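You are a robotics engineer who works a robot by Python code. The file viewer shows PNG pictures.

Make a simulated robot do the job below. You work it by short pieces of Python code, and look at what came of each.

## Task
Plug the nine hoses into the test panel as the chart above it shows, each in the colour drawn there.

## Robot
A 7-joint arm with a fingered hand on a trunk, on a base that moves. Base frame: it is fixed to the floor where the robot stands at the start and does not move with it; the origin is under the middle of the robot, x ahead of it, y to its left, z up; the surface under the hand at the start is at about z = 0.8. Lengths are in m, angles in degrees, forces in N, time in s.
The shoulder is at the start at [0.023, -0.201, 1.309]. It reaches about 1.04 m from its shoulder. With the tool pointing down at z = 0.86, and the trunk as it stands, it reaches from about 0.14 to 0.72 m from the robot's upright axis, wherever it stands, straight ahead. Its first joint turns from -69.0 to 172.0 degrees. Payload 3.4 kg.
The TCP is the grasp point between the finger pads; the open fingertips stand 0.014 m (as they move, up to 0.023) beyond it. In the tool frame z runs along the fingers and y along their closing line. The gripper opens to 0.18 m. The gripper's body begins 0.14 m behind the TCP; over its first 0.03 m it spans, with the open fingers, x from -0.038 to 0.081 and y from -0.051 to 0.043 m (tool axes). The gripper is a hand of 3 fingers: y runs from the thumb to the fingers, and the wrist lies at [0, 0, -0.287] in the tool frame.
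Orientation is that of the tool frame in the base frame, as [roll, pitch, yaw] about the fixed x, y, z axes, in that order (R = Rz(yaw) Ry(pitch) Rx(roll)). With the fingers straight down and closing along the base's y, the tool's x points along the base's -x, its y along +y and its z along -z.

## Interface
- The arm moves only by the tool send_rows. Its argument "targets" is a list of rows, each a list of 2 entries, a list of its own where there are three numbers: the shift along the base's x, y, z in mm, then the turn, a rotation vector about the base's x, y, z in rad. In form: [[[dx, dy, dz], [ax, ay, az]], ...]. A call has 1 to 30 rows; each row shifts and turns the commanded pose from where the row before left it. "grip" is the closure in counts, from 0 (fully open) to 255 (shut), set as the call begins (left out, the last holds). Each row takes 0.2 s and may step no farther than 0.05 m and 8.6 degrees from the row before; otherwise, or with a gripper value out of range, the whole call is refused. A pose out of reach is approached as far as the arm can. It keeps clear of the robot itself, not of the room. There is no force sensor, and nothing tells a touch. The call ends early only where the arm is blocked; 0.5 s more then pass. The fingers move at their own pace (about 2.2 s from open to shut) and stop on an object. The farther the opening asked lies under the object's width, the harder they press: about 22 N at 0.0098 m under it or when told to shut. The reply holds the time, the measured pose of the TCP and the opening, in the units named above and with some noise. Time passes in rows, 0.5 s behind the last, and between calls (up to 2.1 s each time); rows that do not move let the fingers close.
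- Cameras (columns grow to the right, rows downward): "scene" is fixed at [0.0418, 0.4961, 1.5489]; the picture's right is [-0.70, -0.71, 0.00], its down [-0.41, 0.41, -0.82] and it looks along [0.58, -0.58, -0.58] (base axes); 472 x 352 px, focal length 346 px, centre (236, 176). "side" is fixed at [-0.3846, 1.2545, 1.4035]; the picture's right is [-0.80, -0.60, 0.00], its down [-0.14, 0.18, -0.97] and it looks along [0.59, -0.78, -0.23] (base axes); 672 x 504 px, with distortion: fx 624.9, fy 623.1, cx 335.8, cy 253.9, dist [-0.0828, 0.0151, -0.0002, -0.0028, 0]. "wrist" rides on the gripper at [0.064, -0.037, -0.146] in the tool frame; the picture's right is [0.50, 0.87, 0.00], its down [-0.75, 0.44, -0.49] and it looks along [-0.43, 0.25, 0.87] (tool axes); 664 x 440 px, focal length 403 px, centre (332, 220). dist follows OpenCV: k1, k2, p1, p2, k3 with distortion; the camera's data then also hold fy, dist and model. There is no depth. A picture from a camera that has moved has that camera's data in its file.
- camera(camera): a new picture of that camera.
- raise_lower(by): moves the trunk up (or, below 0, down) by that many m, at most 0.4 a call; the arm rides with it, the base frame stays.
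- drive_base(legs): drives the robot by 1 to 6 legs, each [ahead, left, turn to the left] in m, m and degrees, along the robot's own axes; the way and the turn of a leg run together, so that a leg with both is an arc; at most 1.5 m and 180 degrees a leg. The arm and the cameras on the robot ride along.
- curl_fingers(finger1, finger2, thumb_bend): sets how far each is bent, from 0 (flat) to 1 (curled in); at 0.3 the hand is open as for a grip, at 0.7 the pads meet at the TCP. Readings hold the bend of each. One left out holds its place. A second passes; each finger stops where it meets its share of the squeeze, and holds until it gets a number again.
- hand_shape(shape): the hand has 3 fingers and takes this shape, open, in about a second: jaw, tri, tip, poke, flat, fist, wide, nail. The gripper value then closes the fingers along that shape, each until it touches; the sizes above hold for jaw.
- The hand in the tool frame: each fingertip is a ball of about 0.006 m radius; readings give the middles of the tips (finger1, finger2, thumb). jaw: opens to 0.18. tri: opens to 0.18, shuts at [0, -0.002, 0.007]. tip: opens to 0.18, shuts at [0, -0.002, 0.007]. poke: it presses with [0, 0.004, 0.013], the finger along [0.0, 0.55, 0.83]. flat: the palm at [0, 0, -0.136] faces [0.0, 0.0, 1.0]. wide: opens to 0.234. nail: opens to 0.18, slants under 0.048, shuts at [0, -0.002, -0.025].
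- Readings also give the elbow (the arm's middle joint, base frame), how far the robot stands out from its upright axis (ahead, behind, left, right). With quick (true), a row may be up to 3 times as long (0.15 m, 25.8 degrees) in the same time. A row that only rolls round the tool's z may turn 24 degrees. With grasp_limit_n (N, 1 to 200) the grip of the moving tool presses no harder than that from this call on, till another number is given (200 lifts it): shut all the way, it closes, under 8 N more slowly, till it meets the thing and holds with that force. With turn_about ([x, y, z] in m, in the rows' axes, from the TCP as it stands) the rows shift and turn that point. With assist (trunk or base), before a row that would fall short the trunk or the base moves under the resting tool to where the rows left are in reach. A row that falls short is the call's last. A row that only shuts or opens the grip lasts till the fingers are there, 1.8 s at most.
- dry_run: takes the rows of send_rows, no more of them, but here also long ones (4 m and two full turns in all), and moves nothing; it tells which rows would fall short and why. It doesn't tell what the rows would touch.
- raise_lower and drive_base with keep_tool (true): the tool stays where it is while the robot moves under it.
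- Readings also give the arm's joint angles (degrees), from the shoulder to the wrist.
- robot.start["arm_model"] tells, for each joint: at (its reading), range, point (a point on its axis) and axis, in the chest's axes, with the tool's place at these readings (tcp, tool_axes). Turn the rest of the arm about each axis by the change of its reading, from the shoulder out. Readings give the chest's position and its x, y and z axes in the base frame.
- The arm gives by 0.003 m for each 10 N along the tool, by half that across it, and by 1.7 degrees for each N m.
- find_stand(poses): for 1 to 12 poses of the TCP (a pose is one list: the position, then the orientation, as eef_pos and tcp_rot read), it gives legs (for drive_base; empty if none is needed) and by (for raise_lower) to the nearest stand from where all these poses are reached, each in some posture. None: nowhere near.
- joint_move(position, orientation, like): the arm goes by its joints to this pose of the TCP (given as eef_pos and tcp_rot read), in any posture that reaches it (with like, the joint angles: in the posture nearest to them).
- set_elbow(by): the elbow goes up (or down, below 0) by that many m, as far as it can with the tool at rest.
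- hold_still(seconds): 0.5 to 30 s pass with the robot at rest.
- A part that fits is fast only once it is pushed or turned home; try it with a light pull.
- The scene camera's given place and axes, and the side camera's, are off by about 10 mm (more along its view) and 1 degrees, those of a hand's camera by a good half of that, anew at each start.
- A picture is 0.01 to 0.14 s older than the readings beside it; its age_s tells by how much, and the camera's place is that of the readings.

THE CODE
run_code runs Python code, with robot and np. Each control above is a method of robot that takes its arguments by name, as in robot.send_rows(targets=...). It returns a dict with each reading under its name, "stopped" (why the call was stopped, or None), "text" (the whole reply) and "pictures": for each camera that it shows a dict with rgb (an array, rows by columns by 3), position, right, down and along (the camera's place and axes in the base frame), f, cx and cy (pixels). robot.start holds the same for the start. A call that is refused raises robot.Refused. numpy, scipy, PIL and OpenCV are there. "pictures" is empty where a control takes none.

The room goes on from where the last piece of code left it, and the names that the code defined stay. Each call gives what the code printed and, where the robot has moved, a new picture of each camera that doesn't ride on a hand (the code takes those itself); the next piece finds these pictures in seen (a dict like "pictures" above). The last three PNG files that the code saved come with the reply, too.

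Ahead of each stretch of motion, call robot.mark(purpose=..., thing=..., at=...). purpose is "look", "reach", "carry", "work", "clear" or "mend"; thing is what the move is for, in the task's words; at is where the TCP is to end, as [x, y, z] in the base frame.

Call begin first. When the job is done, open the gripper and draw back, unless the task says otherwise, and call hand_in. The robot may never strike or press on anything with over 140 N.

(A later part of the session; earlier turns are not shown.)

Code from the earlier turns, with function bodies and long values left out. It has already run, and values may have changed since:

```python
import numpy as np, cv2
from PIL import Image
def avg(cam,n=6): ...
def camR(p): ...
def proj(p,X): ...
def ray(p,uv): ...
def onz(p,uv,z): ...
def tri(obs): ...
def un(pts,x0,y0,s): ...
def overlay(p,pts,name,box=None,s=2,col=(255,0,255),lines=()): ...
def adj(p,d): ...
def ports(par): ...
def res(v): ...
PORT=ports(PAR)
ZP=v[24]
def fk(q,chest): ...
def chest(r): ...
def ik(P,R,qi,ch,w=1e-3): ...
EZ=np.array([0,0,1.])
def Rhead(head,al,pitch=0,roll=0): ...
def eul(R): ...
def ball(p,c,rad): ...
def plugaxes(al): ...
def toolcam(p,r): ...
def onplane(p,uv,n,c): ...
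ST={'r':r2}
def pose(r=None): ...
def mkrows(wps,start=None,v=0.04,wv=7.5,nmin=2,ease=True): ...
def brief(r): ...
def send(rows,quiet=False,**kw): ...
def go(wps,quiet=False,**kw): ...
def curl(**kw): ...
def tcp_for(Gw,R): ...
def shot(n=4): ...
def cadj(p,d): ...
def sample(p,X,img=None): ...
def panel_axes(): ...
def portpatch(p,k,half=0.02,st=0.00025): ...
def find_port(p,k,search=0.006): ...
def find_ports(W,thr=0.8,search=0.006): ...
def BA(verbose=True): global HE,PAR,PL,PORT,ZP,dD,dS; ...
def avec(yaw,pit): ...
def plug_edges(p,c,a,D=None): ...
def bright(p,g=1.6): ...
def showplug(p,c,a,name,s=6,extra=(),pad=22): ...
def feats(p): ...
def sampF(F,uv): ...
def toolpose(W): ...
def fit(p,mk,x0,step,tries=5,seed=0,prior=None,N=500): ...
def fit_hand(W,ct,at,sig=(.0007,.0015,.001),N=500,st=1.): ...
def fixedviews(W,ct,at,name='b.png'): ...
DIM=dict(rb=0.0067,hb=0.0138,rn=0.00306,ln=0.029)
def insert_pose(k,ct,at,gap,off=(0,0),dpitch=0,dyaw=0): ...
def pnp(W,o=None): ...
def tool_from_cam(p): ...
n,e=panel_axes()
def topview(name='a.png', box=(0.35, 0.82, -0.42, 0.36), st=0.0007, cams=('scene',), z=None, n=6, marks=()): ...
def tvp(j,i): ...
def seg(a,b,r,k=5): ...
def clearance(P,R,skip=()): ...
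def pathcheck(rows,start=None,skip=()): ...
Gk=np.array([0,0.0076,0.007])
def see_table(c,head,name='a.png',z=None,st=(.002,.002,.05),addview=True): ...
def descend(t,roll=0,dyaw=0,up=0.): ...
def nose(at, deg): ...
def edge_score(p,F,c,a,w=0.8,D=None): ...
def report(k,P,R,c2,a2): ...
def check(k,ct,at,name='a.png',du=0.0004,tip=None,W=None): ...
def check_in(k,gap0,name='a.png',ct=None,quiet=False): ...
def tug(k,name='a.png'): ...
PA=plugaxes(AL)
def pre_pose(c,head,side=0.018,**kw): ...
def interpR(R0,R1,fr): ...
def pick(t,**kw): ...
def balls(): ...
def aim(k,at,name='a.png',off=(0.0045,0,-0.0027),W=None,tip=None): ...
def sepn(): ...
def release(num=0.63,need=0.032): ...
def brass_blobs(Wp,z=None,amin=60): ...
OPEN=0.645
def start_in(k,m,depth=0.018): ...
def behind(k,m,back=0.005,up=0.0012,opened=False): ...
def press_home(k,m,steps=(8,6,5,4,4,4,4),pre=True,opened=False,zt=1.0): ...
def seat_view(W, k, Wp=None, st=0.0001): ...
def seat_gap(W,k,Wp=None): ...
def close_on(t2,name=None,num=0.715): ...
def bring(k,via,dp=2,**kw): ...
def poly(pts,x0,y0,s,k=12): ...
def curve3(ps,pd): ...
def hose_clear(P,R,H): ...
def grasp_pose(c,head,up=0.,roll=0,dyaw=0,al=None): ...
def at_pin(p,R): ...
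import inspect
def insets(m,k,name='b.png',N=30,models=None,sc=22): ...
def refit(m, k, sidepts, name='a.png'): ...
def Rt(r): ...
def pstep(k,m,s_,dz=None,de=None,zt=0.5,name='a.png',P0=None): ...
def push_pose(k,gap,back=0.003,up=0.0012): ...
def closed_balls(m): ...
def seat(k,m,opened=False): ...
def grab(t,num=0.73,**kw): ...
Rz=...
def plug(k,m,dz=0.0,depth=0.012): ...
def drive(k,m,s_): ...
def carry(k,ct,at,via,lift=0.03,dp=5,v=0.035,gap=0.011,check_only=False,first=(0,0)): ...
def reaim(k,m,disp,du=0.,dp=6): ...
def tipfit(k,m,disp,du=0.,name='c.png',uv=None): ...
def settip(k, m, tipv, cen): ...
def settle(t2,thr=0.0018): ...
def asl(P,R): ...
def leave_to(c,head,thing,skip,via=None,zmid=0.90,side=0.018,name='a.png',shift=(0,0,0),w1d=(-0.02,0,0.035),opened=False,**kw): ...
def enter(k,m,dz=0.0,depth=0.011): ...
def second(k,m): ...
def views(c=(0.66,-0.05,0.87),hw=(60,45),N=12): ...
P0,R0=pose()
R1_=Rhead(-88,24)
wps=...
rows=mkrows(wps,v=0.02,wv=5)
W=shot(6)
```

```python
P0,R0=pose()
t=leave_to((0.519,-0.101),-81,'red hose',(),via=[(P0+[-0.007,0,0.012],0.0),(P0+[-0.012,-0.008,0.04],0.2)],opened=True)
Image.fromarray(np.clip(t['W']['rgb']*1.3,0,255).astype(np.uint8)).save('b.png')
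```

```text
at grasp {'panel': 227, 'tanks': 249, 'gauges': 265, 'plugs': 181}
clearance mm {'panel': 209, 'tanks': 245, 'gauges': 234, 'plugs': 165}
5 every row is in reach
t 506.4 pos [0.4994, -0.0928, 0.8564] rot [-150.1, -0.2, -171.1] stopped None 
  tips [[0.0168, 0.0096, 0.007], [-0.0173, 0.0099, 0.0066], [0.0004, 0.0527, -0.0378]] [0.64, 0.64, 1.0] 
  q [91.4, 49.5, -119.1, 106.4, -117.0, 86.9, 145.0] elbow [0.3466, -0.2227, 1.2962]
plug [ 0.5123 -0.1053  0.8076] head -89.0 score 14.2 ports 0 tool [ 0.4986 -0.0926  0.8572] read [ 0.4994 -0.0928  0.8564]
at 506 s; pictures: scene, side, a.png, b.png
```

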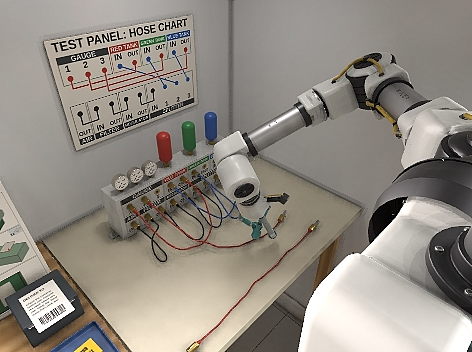

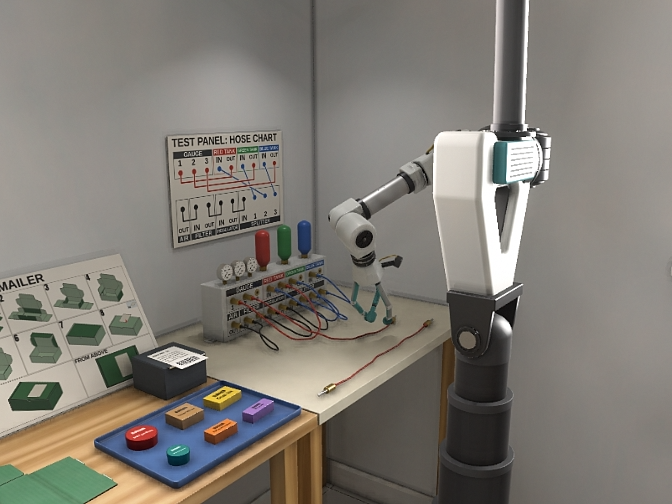

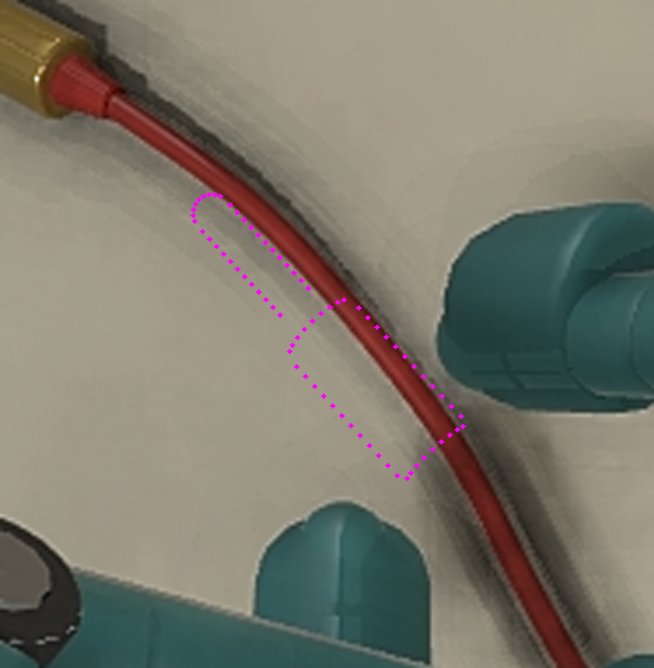

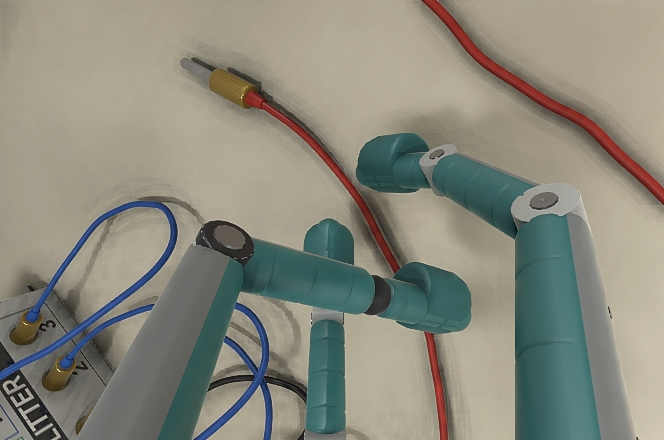

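```python
q=onz(t['Wp'],np.array([231,87.]),ZP); q2=onz(t['Wp'],np.array([184,63.]),ZP); hd=np.degrees(np.arctan2(q2[1]-q[1],q2[0]-q[0])); print(q,hd)
t=see_table(q[:2],hd,'c.png')
def even():
    tp=np.array(ST['r']['fingertips'][:2])*1e3; return abs(tp[:,0].mean())<3.6 and abs(tp[0,2]-tp[1,2])<2.6
if t['score']>22:
    robot.mark(purpose='reach',thing='red hose',at=grasp_pose(t['c'],t['head'])[0].round(3).tolist())
    g=grasp_pose(t['c'],t['head'],0.0); g1=grasp_pose(t['c'],t['head'],0.017)
    rows=mkrows([g1],start=(t['P'],t['R']),v=0.025,wv=5)+[[[0,0,-9.],[0,0,0]],[[0,0,-5.5],[0,0,0]],[[0,0,-2.5],[0,0,0]]]
    r=send(rows,quiet=True); print('down: err',((pose()[0]-g[0])*1e3).round(1),r['fingertips'][:2],r['stopped'])
    t2=see_table(t['c'],t['head'],st=(.001,.001,.03),addview=False)
    f=PA.T@(t2['ct']-Gk); print('barrel centre from pinch f,l,u',(f*1e3).round(1),'yaw in hand %.1f'%np.degrees(np.arcsin((PA.T@t2['at'])[1])))
```

```text
[ 0.5207663  -0.19391212  0.8075994 ] -70.33086730389147
plug [ 0.5203 -0.1915  0.8076] head -71.3 score 24.8 ports 0 tool [ 0.4986 -0.0926  0.8572] read [ 0.4994 -0.0928  0.8564]
down: err [ 0.8 -2.3 -0.2] [[0.0171, 0.0089, 0.0075], [-0.0169, 0.008, 0.0068]] None
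plug [ 0.5212 -0.1923  0.8076] head -70.4 score 24.0 ports 0 tool [ 0.5198 -0.1918  0.8185] read [ 0.5208 -0.1929  0.8177]
barrel centre from pinch f,l,u [ 3.9  1.1 -1. ] yaw in hand 0.8
at 509 s; pictures: scene, side, c.png, a.png
```

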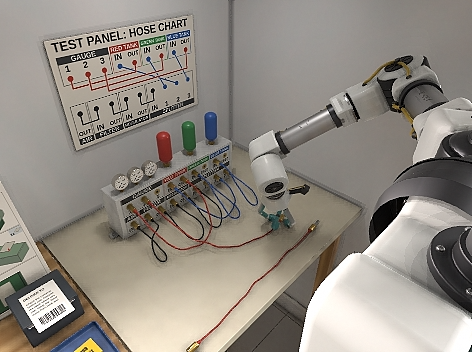

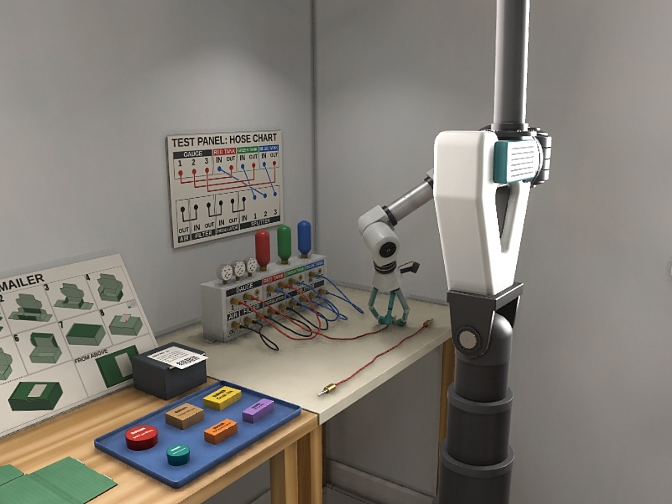

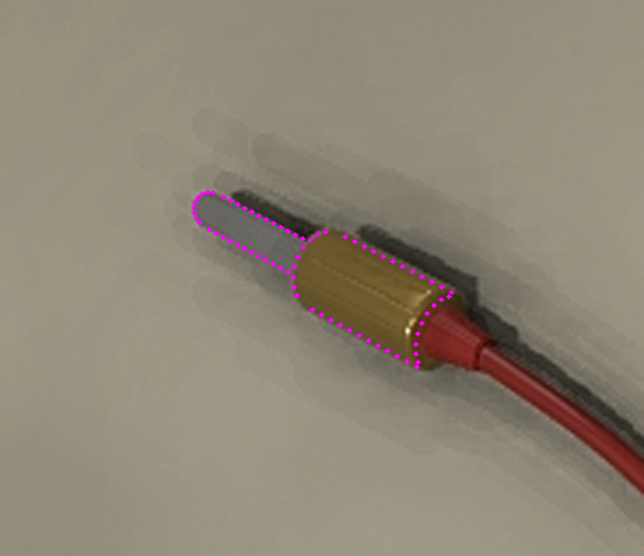

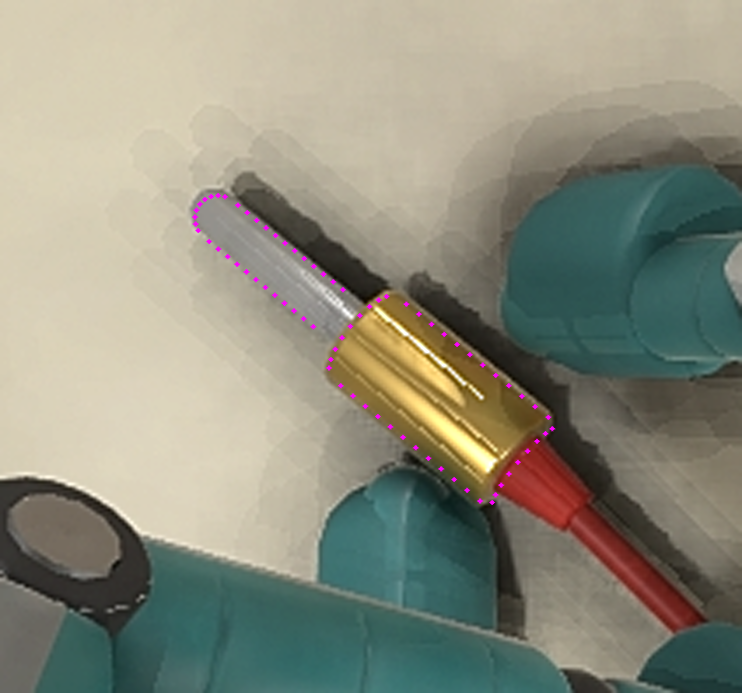

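```python
ST['ct'],ST['at']=close_on(t2,'b.png',num=0.73); print(ST['held'],even())
if ST['held'] and even():
    k='T7'; m=bring(k,[((0.545,-0.165,0.90),0.35),((0.615,-0.125,0.945),0.8)],lift=0.025,dp=1)
```

```text
curl [[0.0112, 0.0072, 0.0063], [-0.0124, 0.0076, 0.0064], [0.0004, 0.0527, -0.0378]] [0.67, 0.67, 1.0] [0.5189, -0.1919, 0.8178]
shift f,l,u mm [ 1.91 -0.61  0.13] yaw,pitch [-1.8  2.2] from [ 0.8 -0.1] score 23.5
sep 23.6 centre from balls f,l,u [ 5.8 -0.6 -0.6] balls z 0.8080
True True
clearance mm {'panel': 54, 'tanks': 70, 'gauges': 165, 'plugs': 23}
14 every row is in reach
t 513.3 pos [0.745, -0.1174, 0.9174] rot [-153.1, 0.4, -86.2] stopped None 
  tips [[0.0112, 0.0072, 0.0063], [-0.0124, 0.0076, 0.0064], [0.0004, 0.0527, -0.0378]] [0.67, 0.67, 1.0] 
  q [95.6, 56.4, -117.5, 76.4, -90.9, 42.1, 19.6] elbow [0.3112, -0.2523, 1.3152]
ports 1 shift f,l,u mm [ 0.17 -0.52  0.02] yaw,pitch in hand [-1.9  6.3] score 25.3
 tip n,e,z [-9.4 -0.   1.5] centre e,z 0.1 -0.9 yaw -0.1 pitch 3.2
box [230 104] x4.5
at 513 s; pictures: scene, side, b.png, c.png
```

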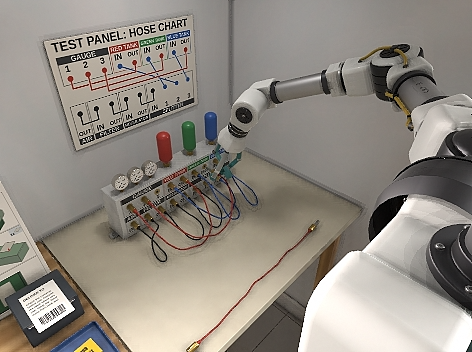

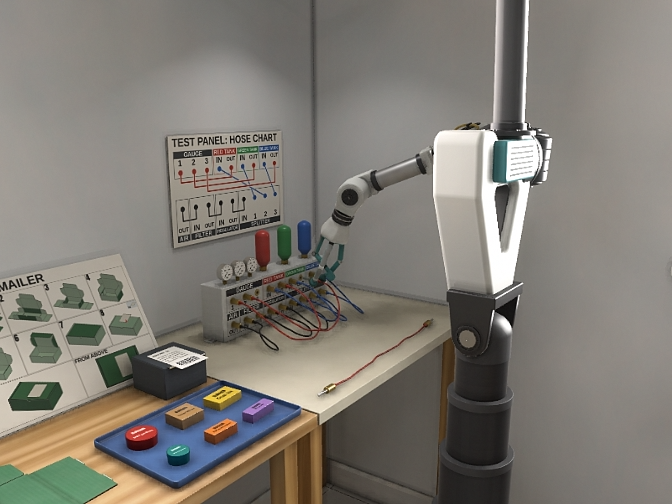

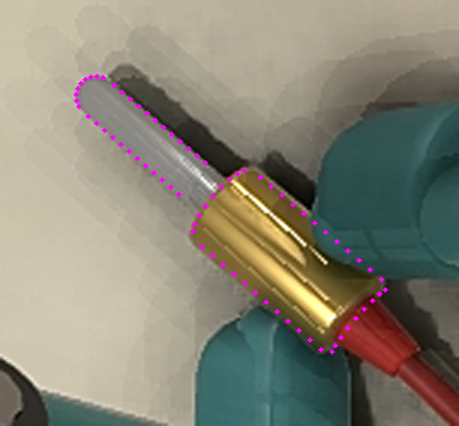

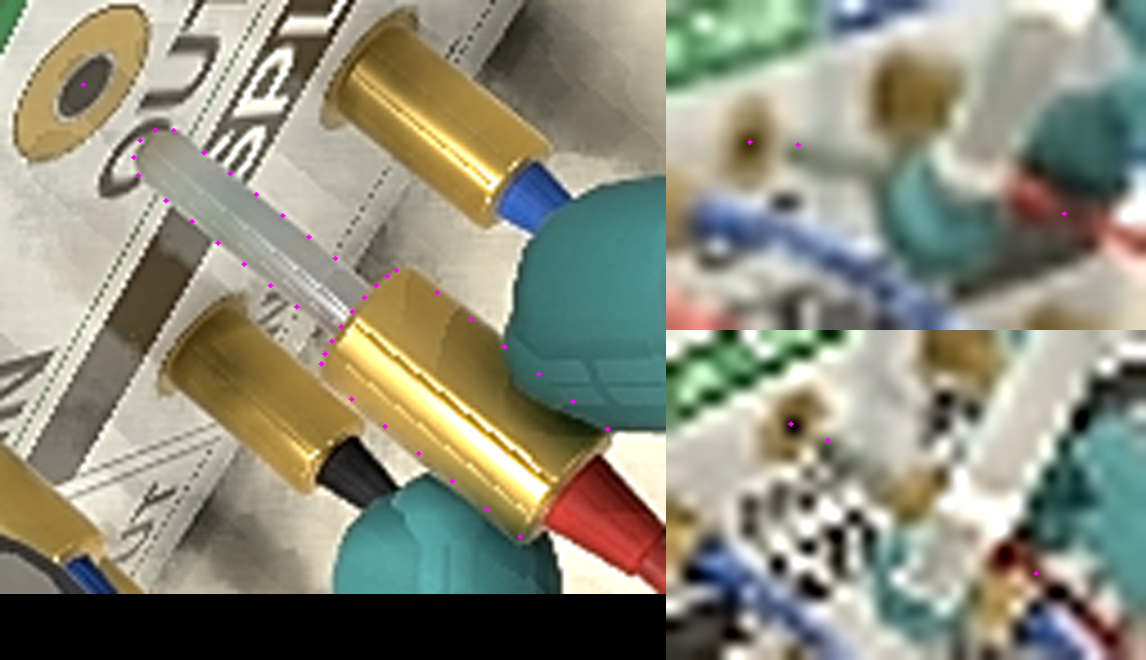

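```python
src=inspect.getsource(drive).replace("(m['gap']<0.0003 and m['lag']>5.6) or (m['gap']<-0.0006 and m['lag']>4.5)","(m['gap']<0.0007 and m['lag']>6.0)")
exec(src)
m4,ok=plug(k,m,dz=0.0003,depth=0.011); print(ST['r']['elbow'])
if ok:
    W=shot(14); Wp,o=pnp(W); Image.fromarray(np.concatenate([seat_view(W,kk,Wp) for kk in(k,'T8')],0)).resize((750,720),Image.BICUBIC).save('b.png')
    topview('c.png',box=(0.34,0.82,-0.40,0.34),st=0.0007,n=12)
```

```text
clearance mm {'panel': 32, 'tanks': 45, 'gauges': 151, 'plugs': 11}
gap 19.6 yaw -1.3 pitch 0.2 sc 18 np 0 | balls from centre n,e,z [-5.2 -0.2  1.6] | tips [[10.7, 7.7, 6.3], [-10.9, 8.1, 7.2]]
hand err [-0.6  1.7  0.7] None
curl [[0.0113, 0.0042, 0.0064], [-0.0128, 0.0042, 0.0069], [0.0004, 0.0527, -0.0378]] [0.68, 0.68, 1.0] [0.7645, -0.116, 0.9181]
correct [ 0.  -1.4 -0.6]
clearance mm {'panel': 24, 'tanks': 37, 'gauges': 147, 'plugs': 8}
gap 12.6 yaw 1.8 pitch 0.2 sc 16 np 1 | balls from centre n,e,z [-4.5  0.6  1.7] | tips [[10.1, 5.1, 5.4], [-12.6, 5.9, 5.5]]
curl [[0.0204, 0.0111, 0.0072], [-0.019, 0.0106, 0.0064], [0.0004, 0.0527, -0.0378]] [0.63, 0.63, 1.0] [0.7759, -0.1184, 0.917]
gap 12.0 yaw 0.8 pitch -0.3 sc 16 np 0 | balls from centre n,e,z [-5.9 -2.  -1. ] | tips [[20.4, 11.1, 7.2], [-19.0, 10.6, 6.4]]
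behind err [-0.3 -1.2 -0.9]
curl [[0.0092, 0.0042, 0.0063], [-0.008, 0.0042, 0.0062], [0.0004, 0.0527, -0.0378]] [0.69, 0.69, 1.0] [0.7551, -0.1175, 0.9162]
gap 12.7 yaw 0.8 pitch 0.3 sc 16 np 1 | balls from centre n,e,z [-19.   -0.1   1.3] | tips [[9.2, 4.2, 6.3], [-8.0, 4.2, 6.2]]
gap 12.5 yaw 1.1 pitch 0.2 sc 16 np 1 | balls from centre n,e,z [-18.    0.1  -0.1] | tips [[8.4, 5.8, 6.9], [-8.5, 6.1, 8.3]]
   cmd 5.2 lag n,e,z [ 3.2  0.7 -1.3] each ball [[-18.2, -8.4, 0.5], [-17.8, 8.5, -0.8]] 
curl [[0.0083, 0.0035, 0.0066], [-0.008, 0.0035, 0.0069], [0.0004, 0.0527, -0.0378]] [0.69, 0.69, 1.0] [0.7575, -0.1181, 0.9141]
gap 10.8 yaw 1.2 pitch -0.0 sc 16 np 1 | balls from centre n,e,z [-16.6   0.4  -1.5] | tips [[7.1, 6.0, 7.1], [-7.5, 6.1, 7.4]]
   cmd 11.2 lag n,e,z [5.8 0.3 1.3] each ball [[-16.7, -6.9, -1.3], [-16.6, 7.7, -1.6]] 
gap 0.9 yaw 2.5 pitch -0.1 sc 12 np 0 | balls from centre n,e,z [-19.   -0.6  -0. ] | tips [[7.1, 6.0, 7.1], [-7.4, 7.4, 7.6]]
   cmd 18.2 lag n,e,z [4.8 1.8 0.5] each ball [[-18.6, -7.9, 0.6], [-19.5, 6.6, -0.6]] 
gap -3.7 yaw 1.8 pitch 0.1 sc 11 np 0 | balls from centre n,e,z [-20.3  -0.7  -0.1] | tips [[7.1, 6.0, 7.1], [-7.4, 7.4, 7.6]]
   cmd 21.8 lag n,e,z [5.1 2.1 1. ] each ball [[-19.9, -7.9, 0.5], [-20.8, 6.6, -0.7]] 
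gap -1.6 yaw 0.7 pitch -0.1 sc 12 np 0 | balls from centre n,e,z [-17.5  -0.8   1.5] | tips [[7.4, 6.6, 6.7], [-8.0, 8.0, 7.3]]
   cmd 23.8 lag n,e,z [ 5.7  1.3 -0.1] each ball [[-17.1, -8.5, 2.1], [-17.9, 6.9, 0.9]] 
gap -2.6 yaw 1.5 pitch -0.2 sc 12 np 0 | balls from centre n,e,z [-19.3   0.6   0. ] | tips [[7.0, 8.6, 7.1], [-8.6, 8.9, 6.3]]
   cmd 25.8 lag n,e,z [7.1 1.9 0.2] each ball [[-19.0, -7.2, -0.2], [-19.6, 8.4, 0.3]] 
gauge [-5. -5. -5. -5. -5.]
gap 0.6 yaw 0.7 pitch -0.1 sc 11 np 0 | balls from centre n,e,z [-17.8   0.2   2.5] | tips [[7.2, 1.9, 5.7], [-8.4, 2.7, 7.5]]
pulled back 16.0; gauge [-5.  -5.  -5.  -0.3 -1.3]
HOME
[0.3189, -0.2452, 1.3157]
at 527 s; pictures: scene, side, a.png, b.png, c.png
```

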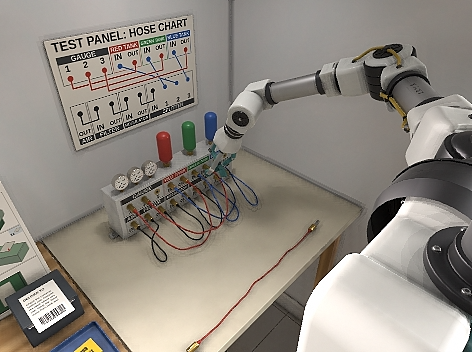

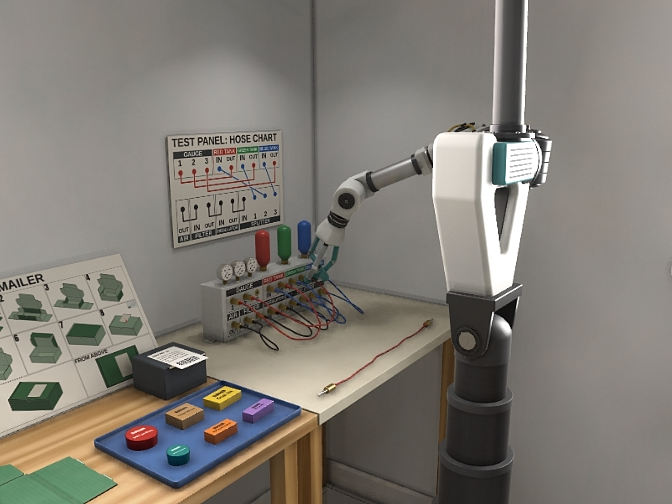

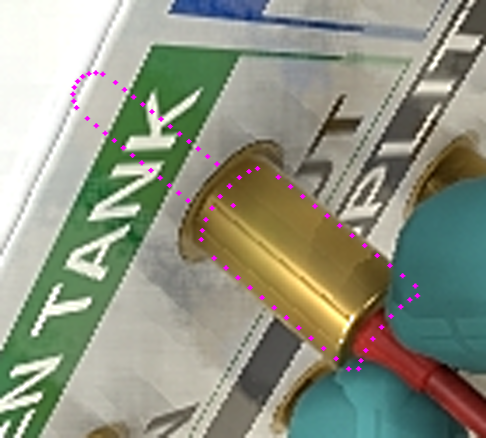

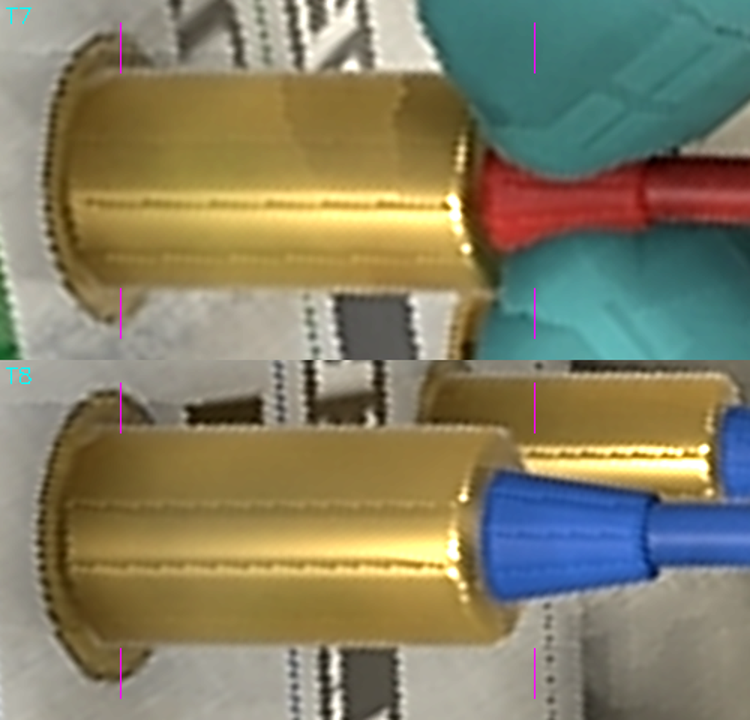

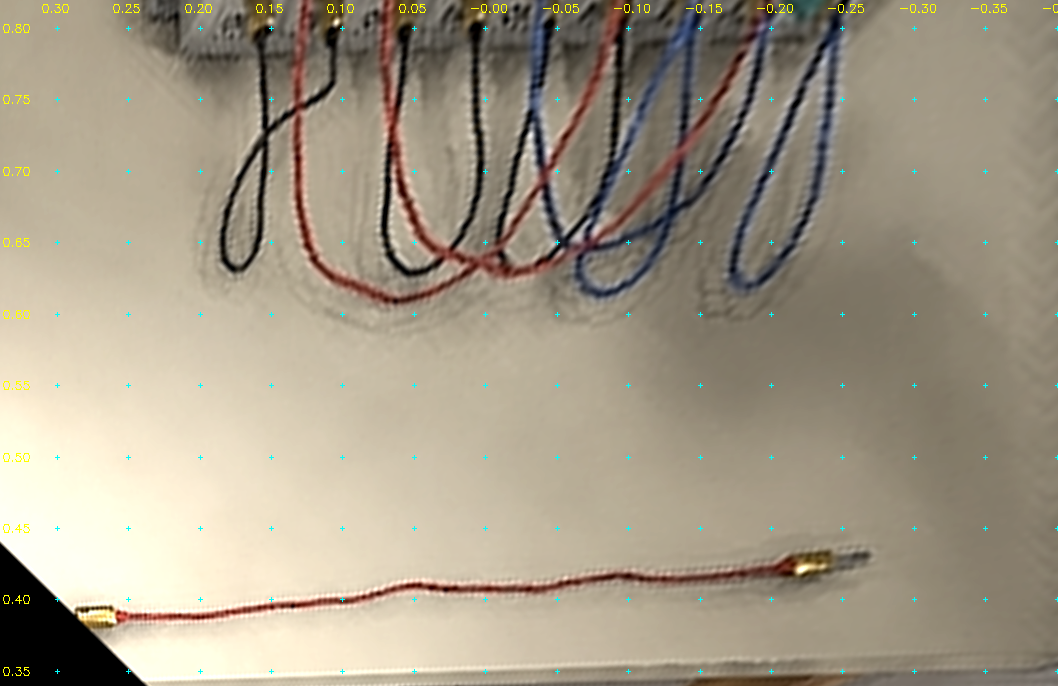

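```python
t=leave_to((0.426,-0.228),-81,'red hose',('T7',),via=[((0.62,-0.155,0.95),0.35)],w1d=(-0.02,0,0.035))
if t and t['score']>22:
    t2=descend(t,up=-0.0005)
```

```text
at grasp {'panel': 324, 'tanks': 347, 'gauges': 390, 'plugs': 278}
clearance mm {'panel': 36, 'tanks': 56, 'gauges': 152, 'plugs': 16}
13 every row is in reach
curl [[0.018, 0.0101, 0.0073], [-0.017, 0.01, 0.0068], [0.0004, 0.0527, -0.0378]] [0.64, 0.64, 1.0] [0.7654, -0.1155, 0.918]
t 532.0 pos [0.4078, -0.222, 0.8589] rot [-150.0, 0.1, -170.8] stopped None 
  tips [[0.018, 0.0101, 0.0073], [-0.017, 0.01, 0.0068], [0.0004, 0.0527, -0.0378]] [0.64, 0.64, 1.0] 
  q [91.8, 76.1, -120.6, 119.1, -129.0, 84.3, 133.9] elbow [0.1952, -0.3134, 1.2965]
plug [ 0.4264 -0.2274  0.8076] head -83.1 score 24.9 ports 0 tool [ 0.4069 -0.2218  0.8578] read [ 0.4078 -0.222   0.8589]
down: err [-0.9  2.4  1.7] [[0.0179, 0.0095, 0.007], [-0.0172, 0.0084, 0.007]] None
plug [ 0.4262 -0.2283  0.8076] head -82.8 score 23.4 ports 0 tool [ 0.4246 -0.2232  0.8181] read [ 0.4254 -0.224   0.8191]
barrel centre from pinch f,l,u [ 8.3  1.1 -0.7] yaw in hand 0.3
at 534 s; pictures: scene, side, a.png
```

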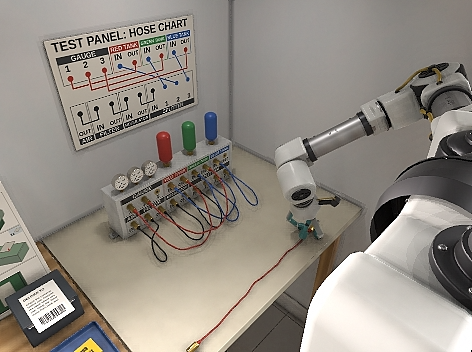

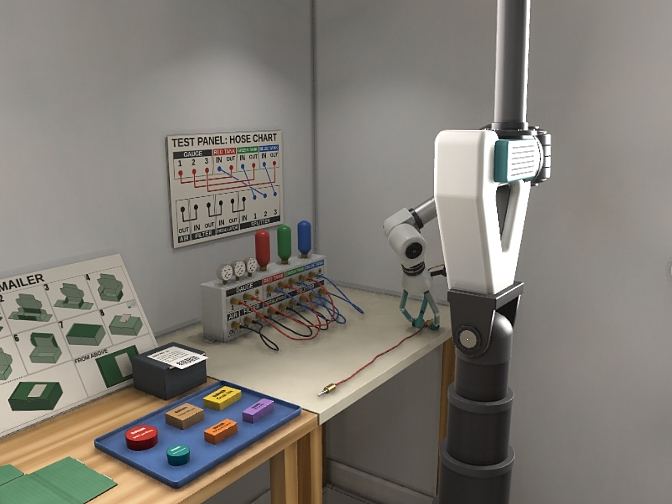

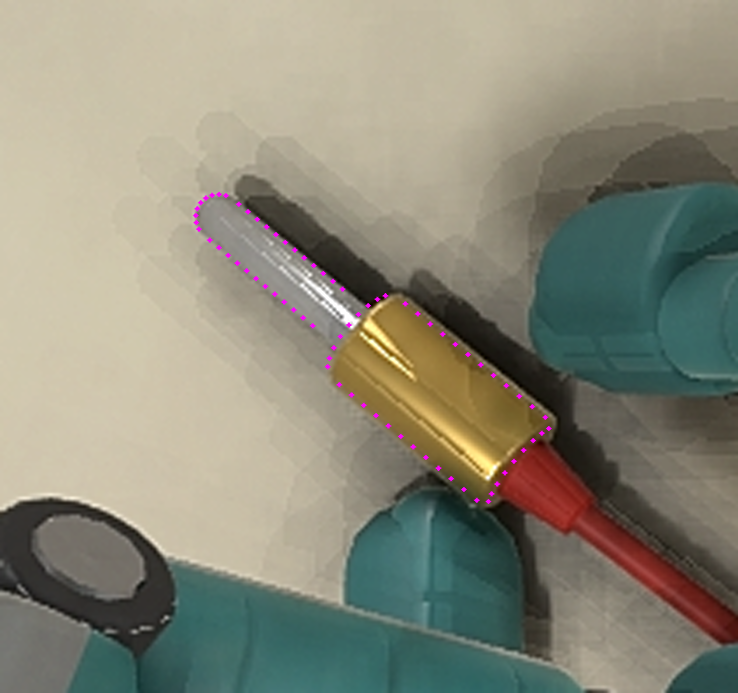

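```python
d=t2['R']@PA@np.array([3.2,0.6,0.0]); send([[d.round(2).tolist(),[0,0,0]]],quiet=True); t2['settled']=True
ST['ct'],ST['at']=close_on(t2,'b.png',num=0.73); print(ST['held'],even())
if ST['held'] and even():
    k='T9'; m=bring(k,[((0.50,-0.222,0.905),0.25),((0.62,-0.215,0.945),0.75)],lift=0.025,first=(0.004,0),dp=2)
```

```text
curl [[0.0118, 0.0027, 0.0058], [-0.0099, 0.0027, 0.0064], [0.0004, 0.0527, -0.0378]] [0.68, 0.69, 1.0] [0.4261, -0.2287, 0.8176]
shift f,l,u mm [-4.33  0.19 -0.03] yaw,pitch [-3.1 -0.9] from [0.3 0. ] score 20.1
sep 21.7 centre from balls f,l,u [-0.3  0.2 -3. ] balls z 0.8106
True True
clearance mm {'panel': 51, 'tanks': 70, 'gauges': 245, 'plugs': 23}
15 every row is in reach
t 539.3 pos [0.7505, -0.2136, 0.9177] rot [-150.7, 0.2, -85.1] stopped None 
  tips [[0.0118, 0.0027, 0.0058], [-0.0099, 0.0027, 0.0064], [0.0004, 0.0527, -0.0378]] [0.68, 0.69, 1.0] 
  q [91.3, 62.2, -114.8, 67.7, -79.2, 38.5, -1.8] elbow [0.28, -0.2742, 1.3036]
ports 1 shift f,l,u mm [-0.27 -0.42 -0.05] yaw,pitch in hand [-8.8 15.5] score 22.9
 tip n,e,z [-10.8  -5.9  11.1] centre e,z -1.6 0.2 yaw -5.8 pitch 14.6
box [239 106] x4.5
at 539 s; pictures: scene, side, b.png, c.png
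```

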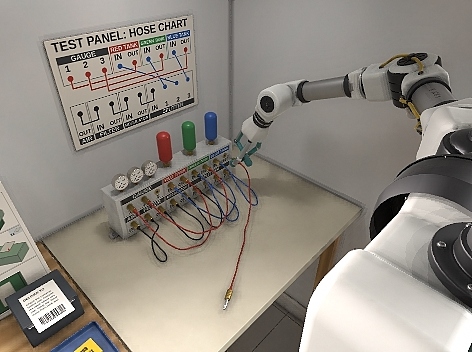

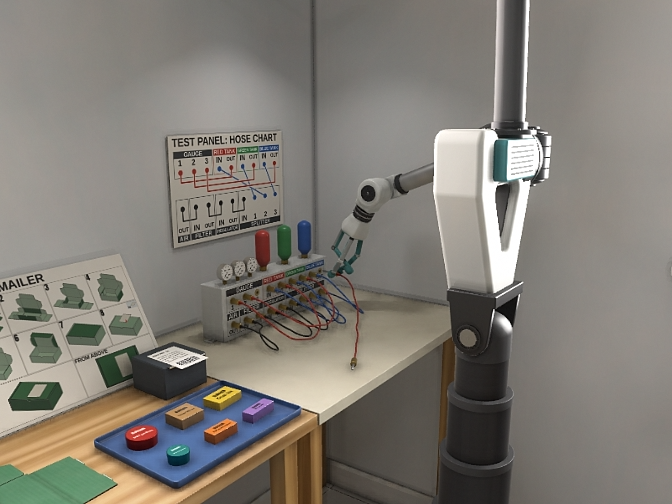

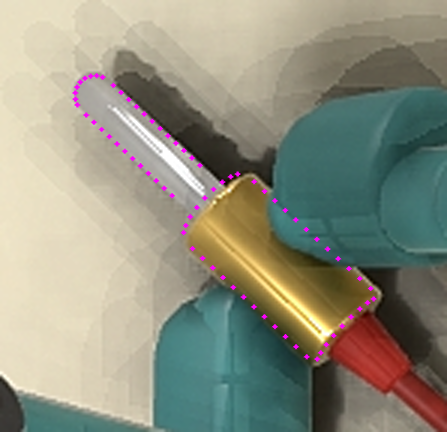

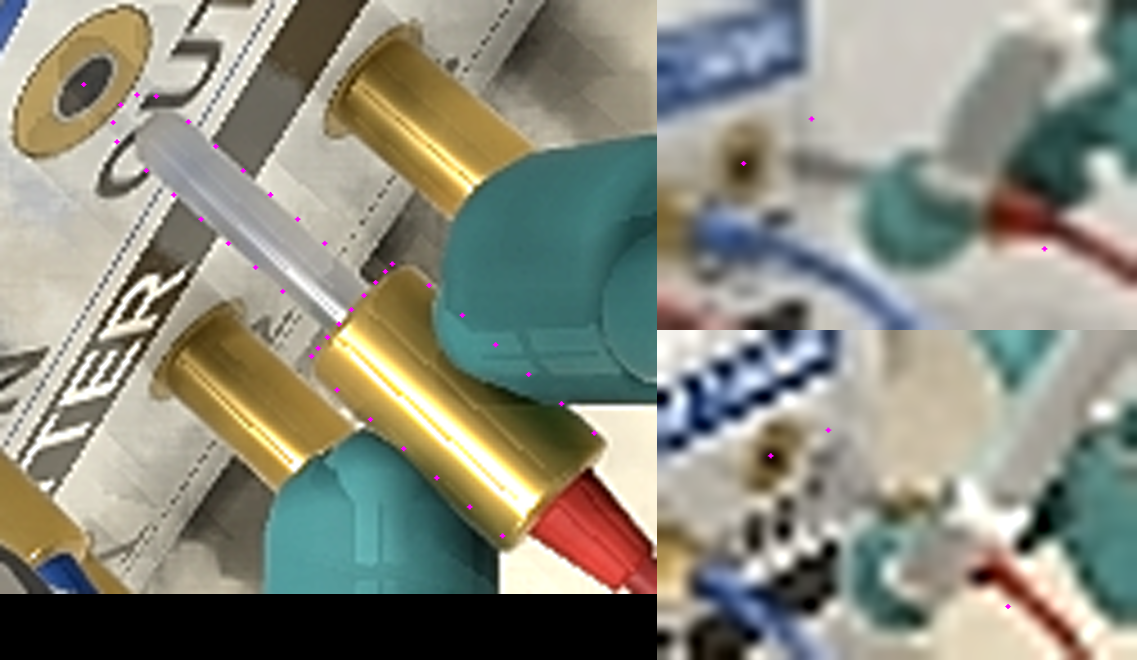

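```python
m1=reaim(k,m,(167,141),du=0.0,dp=-10)
```

```text
ports 1 shift f,l,u mm [-0.72  0.19 -0.06] yaw,pitch in hand [-5.6  7.1] score 22.8
 tip n,e,z [-10.2  -3.5   4.8] centre e,z -1.4 0.2 yaw -2.7 pitch 6.2
box [239 106] x4.5
at 539 s; pictures: c.png
```

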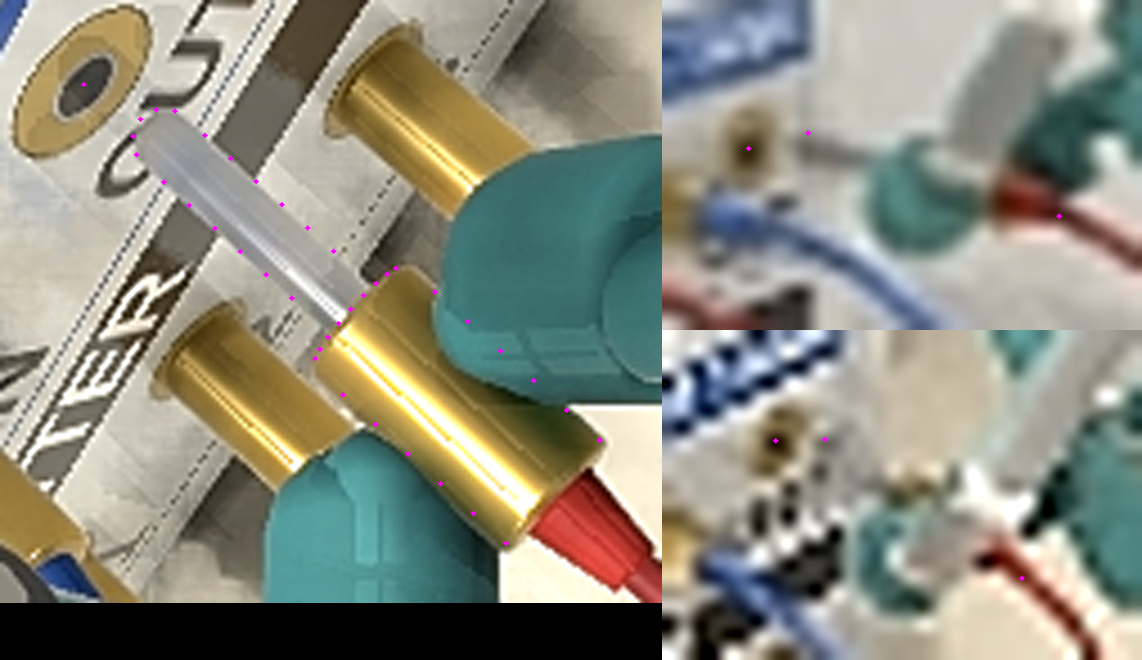

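```python
m1=settip(k,m,(-9.5,-2.8,3.1),(-1.4,0.3))
m2=enter(k,m1,dz=0.0003,depth=0.013)
insets(m2,k,'a.png',models=[(PORT[k]-n*(m2['gap']+DIM['hb']),n)],sc=14)
```

```text
tip n,e,z [-9.5 -2.8  3.1] centre e,z -1.4 0.3 yaw -1.9 pitch 3.8
clearance mm {'panel': 27, 'tanks': 42, 'gauges': 235, 'plugs': 11}
gap 20.1 yaw 0.0 pitch 0.3 sc 17 np 1 | balls from centre n,e,z [2.5 0.8 1.4] | tips [[12.2, 4.0, 5.9], [-9.9, 2.7, 6.4]]
hand err [-2.1  0.6 -1.6] None
at 541 s; pictures: scene, side, b.png, a.png
```

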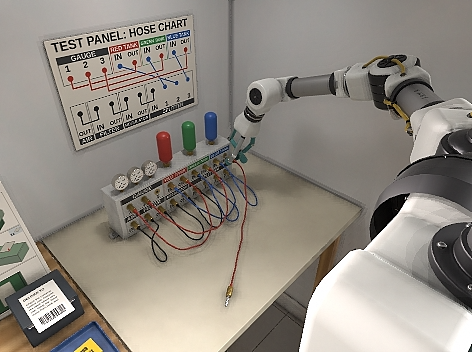

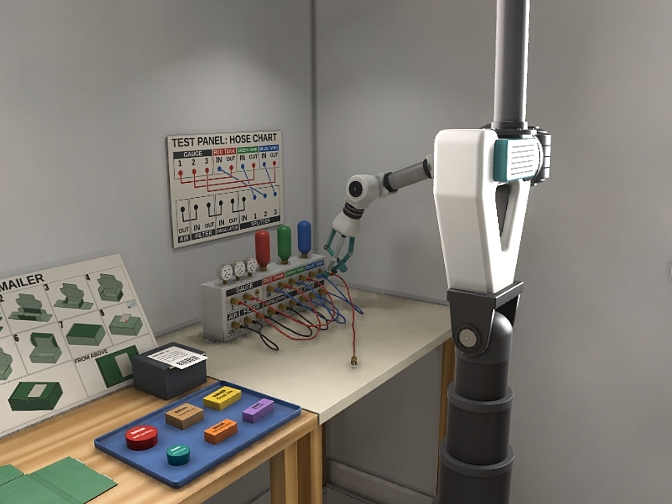

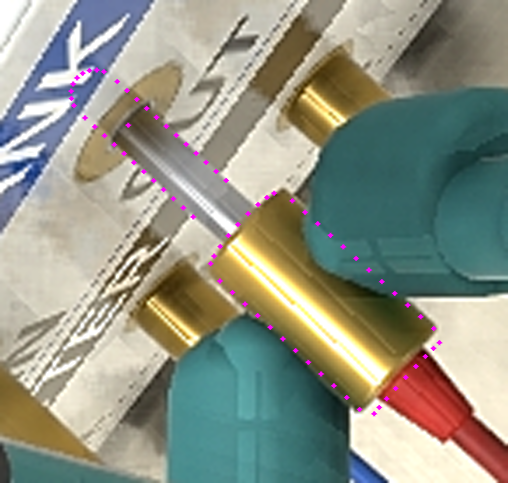

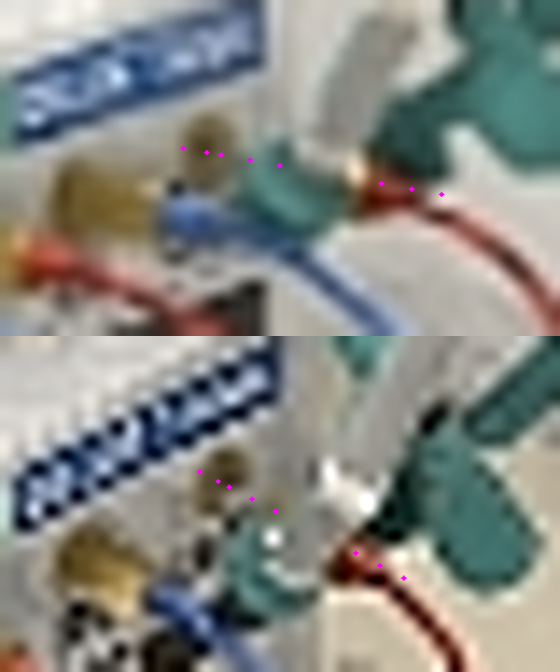

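```python
rows=[[(n*2+EZ*1.3-e*0.2).round(2).tolist(),[0,0,0]],[(n*2.7+EZ*0.3).round(2).tolist(),[0,0,0]],[(n*2.7).round(2).tolist(),[0,0,0]]]
if pathcheck(rows)>0.001 and 'every row' in robot.dry_run(targets=rows+[[(n*6).tolist(),[0,0,0]]])['text']:
    send(rows,quiet=True); m3=check_in(k,0.015,'b.png')
    if m3['gap']<0.0155: m4,ok=seat(k,m3)
    else: insets(m3,k,'a.png',models=[(PORT[k]-n*(m3['gap']+DIM['hb']),n)],sc=14)
```

```text
clearance mm {'panel': 20, 'tanks': 36, 'gauges': 231, 'plugs': 9}
gap 16.0 yaw 0.0 pitch 0.4 sc 16 np 0 | balls from centre n,e,z [2.5 0.6 2.5] | tips [[12.0, 5.7, 5.6], [-9.9, 5.2, 5.8]]
at 542 s; pictures: scene, side, b.png, a.png
```

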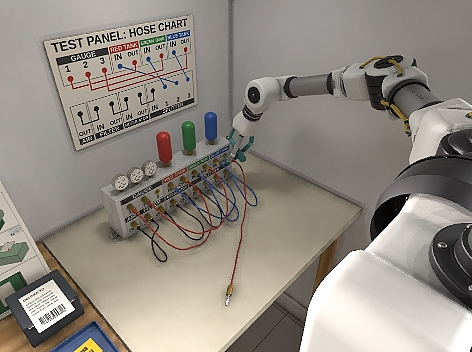

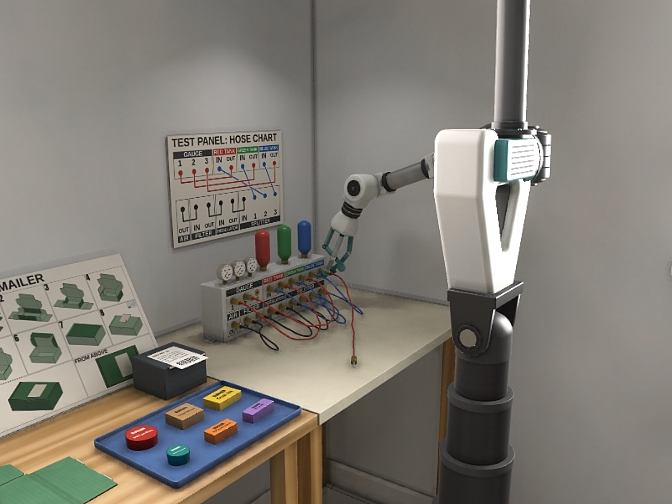

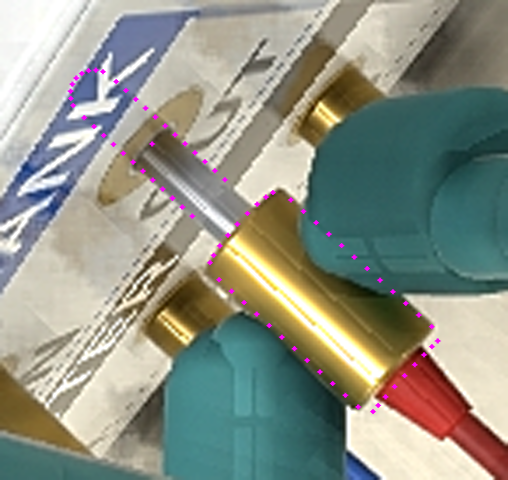

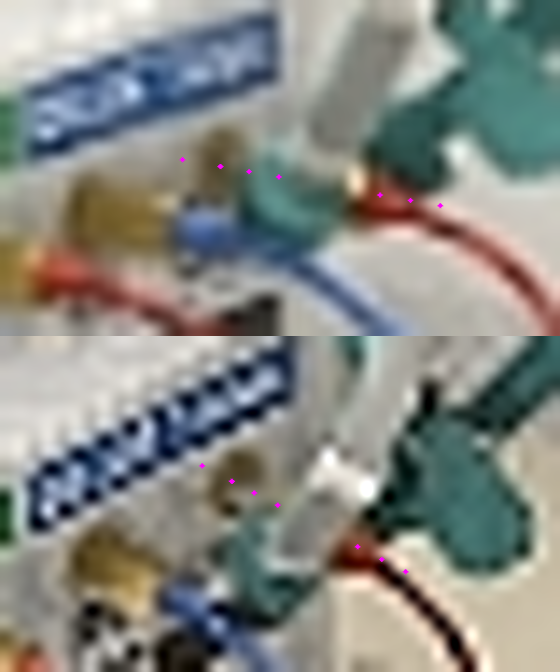

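```python
send([[(n*2.4+EZ*0.3).round(2).tolist(),[0,0,0]]]*2,quiet=True); m3=check_in(k,0.012,'b.png')
if m3['gap']<0.0155: m4,ok=seat(k,m3)
if ok:
    W=shot(14); Wp,o=pnp(W); Image.fromarray(np.concatenate([seat_view(W,kk,Wp) for kk in(k,)],0)).resize((750,360),Image.BICUBIC).save('b.png')
    topview('c.png',box=(0.34,0.82,-0.40,0.34),st=0.0007,n=12)
```

```text
gap 13.2 yaw 0.1 pitch 0.3 sc 15 np 0 | balls from centre n,e,z [1.6 0.9 2.2] | tips [[11.8, 8.0, 6.0], [-10.4, 5.8, 6.3]]
curl [[0.02, 0.0108, 0.0067], [-0.0201, 0.0123, 0.0071], [0.0004, 0.0527, -0.0378]] [0.63, 0.63, 1.0] [0.7841, -0.2086, 0.9169]
gap 11.9 yaw -0.5 pitch -0.1 sc 17 np 0 | balls from centre n,e,z [ 0.7  1.8 -0.4] | tips [[20.0, 10.8, 6.7], [-20.1, 12.3, 7.1]]
behind err [-0.5  0.5  0.5]
curl [[0.0094, 0.0045, 0.0082], [-0.0082, 0.0046, 0.0085], [0.0004, 0.0527, -0.0378]] [0.69, 0.69, 1.0] [0.7577, -0.2119, 0.915]
gap 11.9 yaw -0.3 pitch 0.3 sc 17 np 1 | balls from centre n,e,z [-19.6   0.1  -2.1] | tips [[9.4, 4.5, 8.2], [-8.2, 4.6, 8.5]]
gap 11.5 yaw -0.6 pitch 0.3 sc 16 np 1 | balls from centre n,e,z [-18.   -0.6  -0. ] | tips [[8.7, 6.3, 8.1], [-8.2, 6.0, 7.7]]
   cmd 5.8 lag n,e,z [ 2.2  0.9 -0.8] each ball [[-18.1, -9.0, -0.2], [-18.0, 7.9, 0.2]] 
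curl [[0.0089, 0.0042, 0.0071], [-0.0078, 0.0042, 0.0069], [0.0004, 0.0527, -0.0378]] [0.69, 0.69, 1.0] [0.7594, -0.2136, 0.9163]
gap 9.9 yaw 0.1 pitch 0.5 sc 14 np 1 | balls from centre n,e,z [-17.6  -0.1  -0.2] | tips [[7.4, 4.7, 6.9], [-8.1, 6.7, 6.1]]
   cmd 11.8 lag n,e,z [5.8 1.6 1.9] each ball [[-16.5, -7.8, -0.0], [-18.6, 7.7, -0.4]] 
gap -0.1 yaw 1.9 pitch -0.2 sc 12 np 0 | balls from centre n,e,z [-20.5   0.1  -0.2] | tips [[6.0, 6.4, 7.5], [-8.1, 7.5, 6.5]]
   cmd 18.8 lag n,e,z [4.9 2.1 1.1] each ball [[-19.8, -6.9, -0.3], [-21.3, 7.2, -0.0]] 
gap -0.1 yaw 1.7 pitch -0.1 sc 11 np 0 | balls from centre n,e,z [-17.1   0.2  -0.2] | tips [[6.0, 6.4, 7.5], [-8.1, 7.5, 6.5]]
   cmd 21.3 lag n,e,z [4.  3.2 1.7] each ball [[-16.4, -6.9, -0.3], [-17.9, 7.2, -0.1]] 
gap -0.1 yaw -0.1 pitch 0.1 sc 12 np 0 | balls from centre n,e,z [-16.9  -1.2   0.1] | tips [[7.5, 7.3, 6.8], [-7.7, 7.6, 7.5]]
   cmd 24.7 lag n,e,z [6.8 2.4 1.7] each ball [[-17.0, -8.8, 0.5], [-16.9, 6.4, -0.3]] 
gauge [-5.  -5.  -5.  -5.  -0.4]
gap 0.0 yaw -1.0 pitch -0.1 sc 11 np 0 | balls from centre n,e,z [-18.    0.    1.4] | tips [[6.3, 1.4, 6.3], [-8.1, 1.8, 7.9]]
pulled back 14.6; gauge [-5.  -5.   1.2 -0.2 -1.6]
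HOME
at 552 s; pictures: scene, side, a.png, b.png, c.png
```

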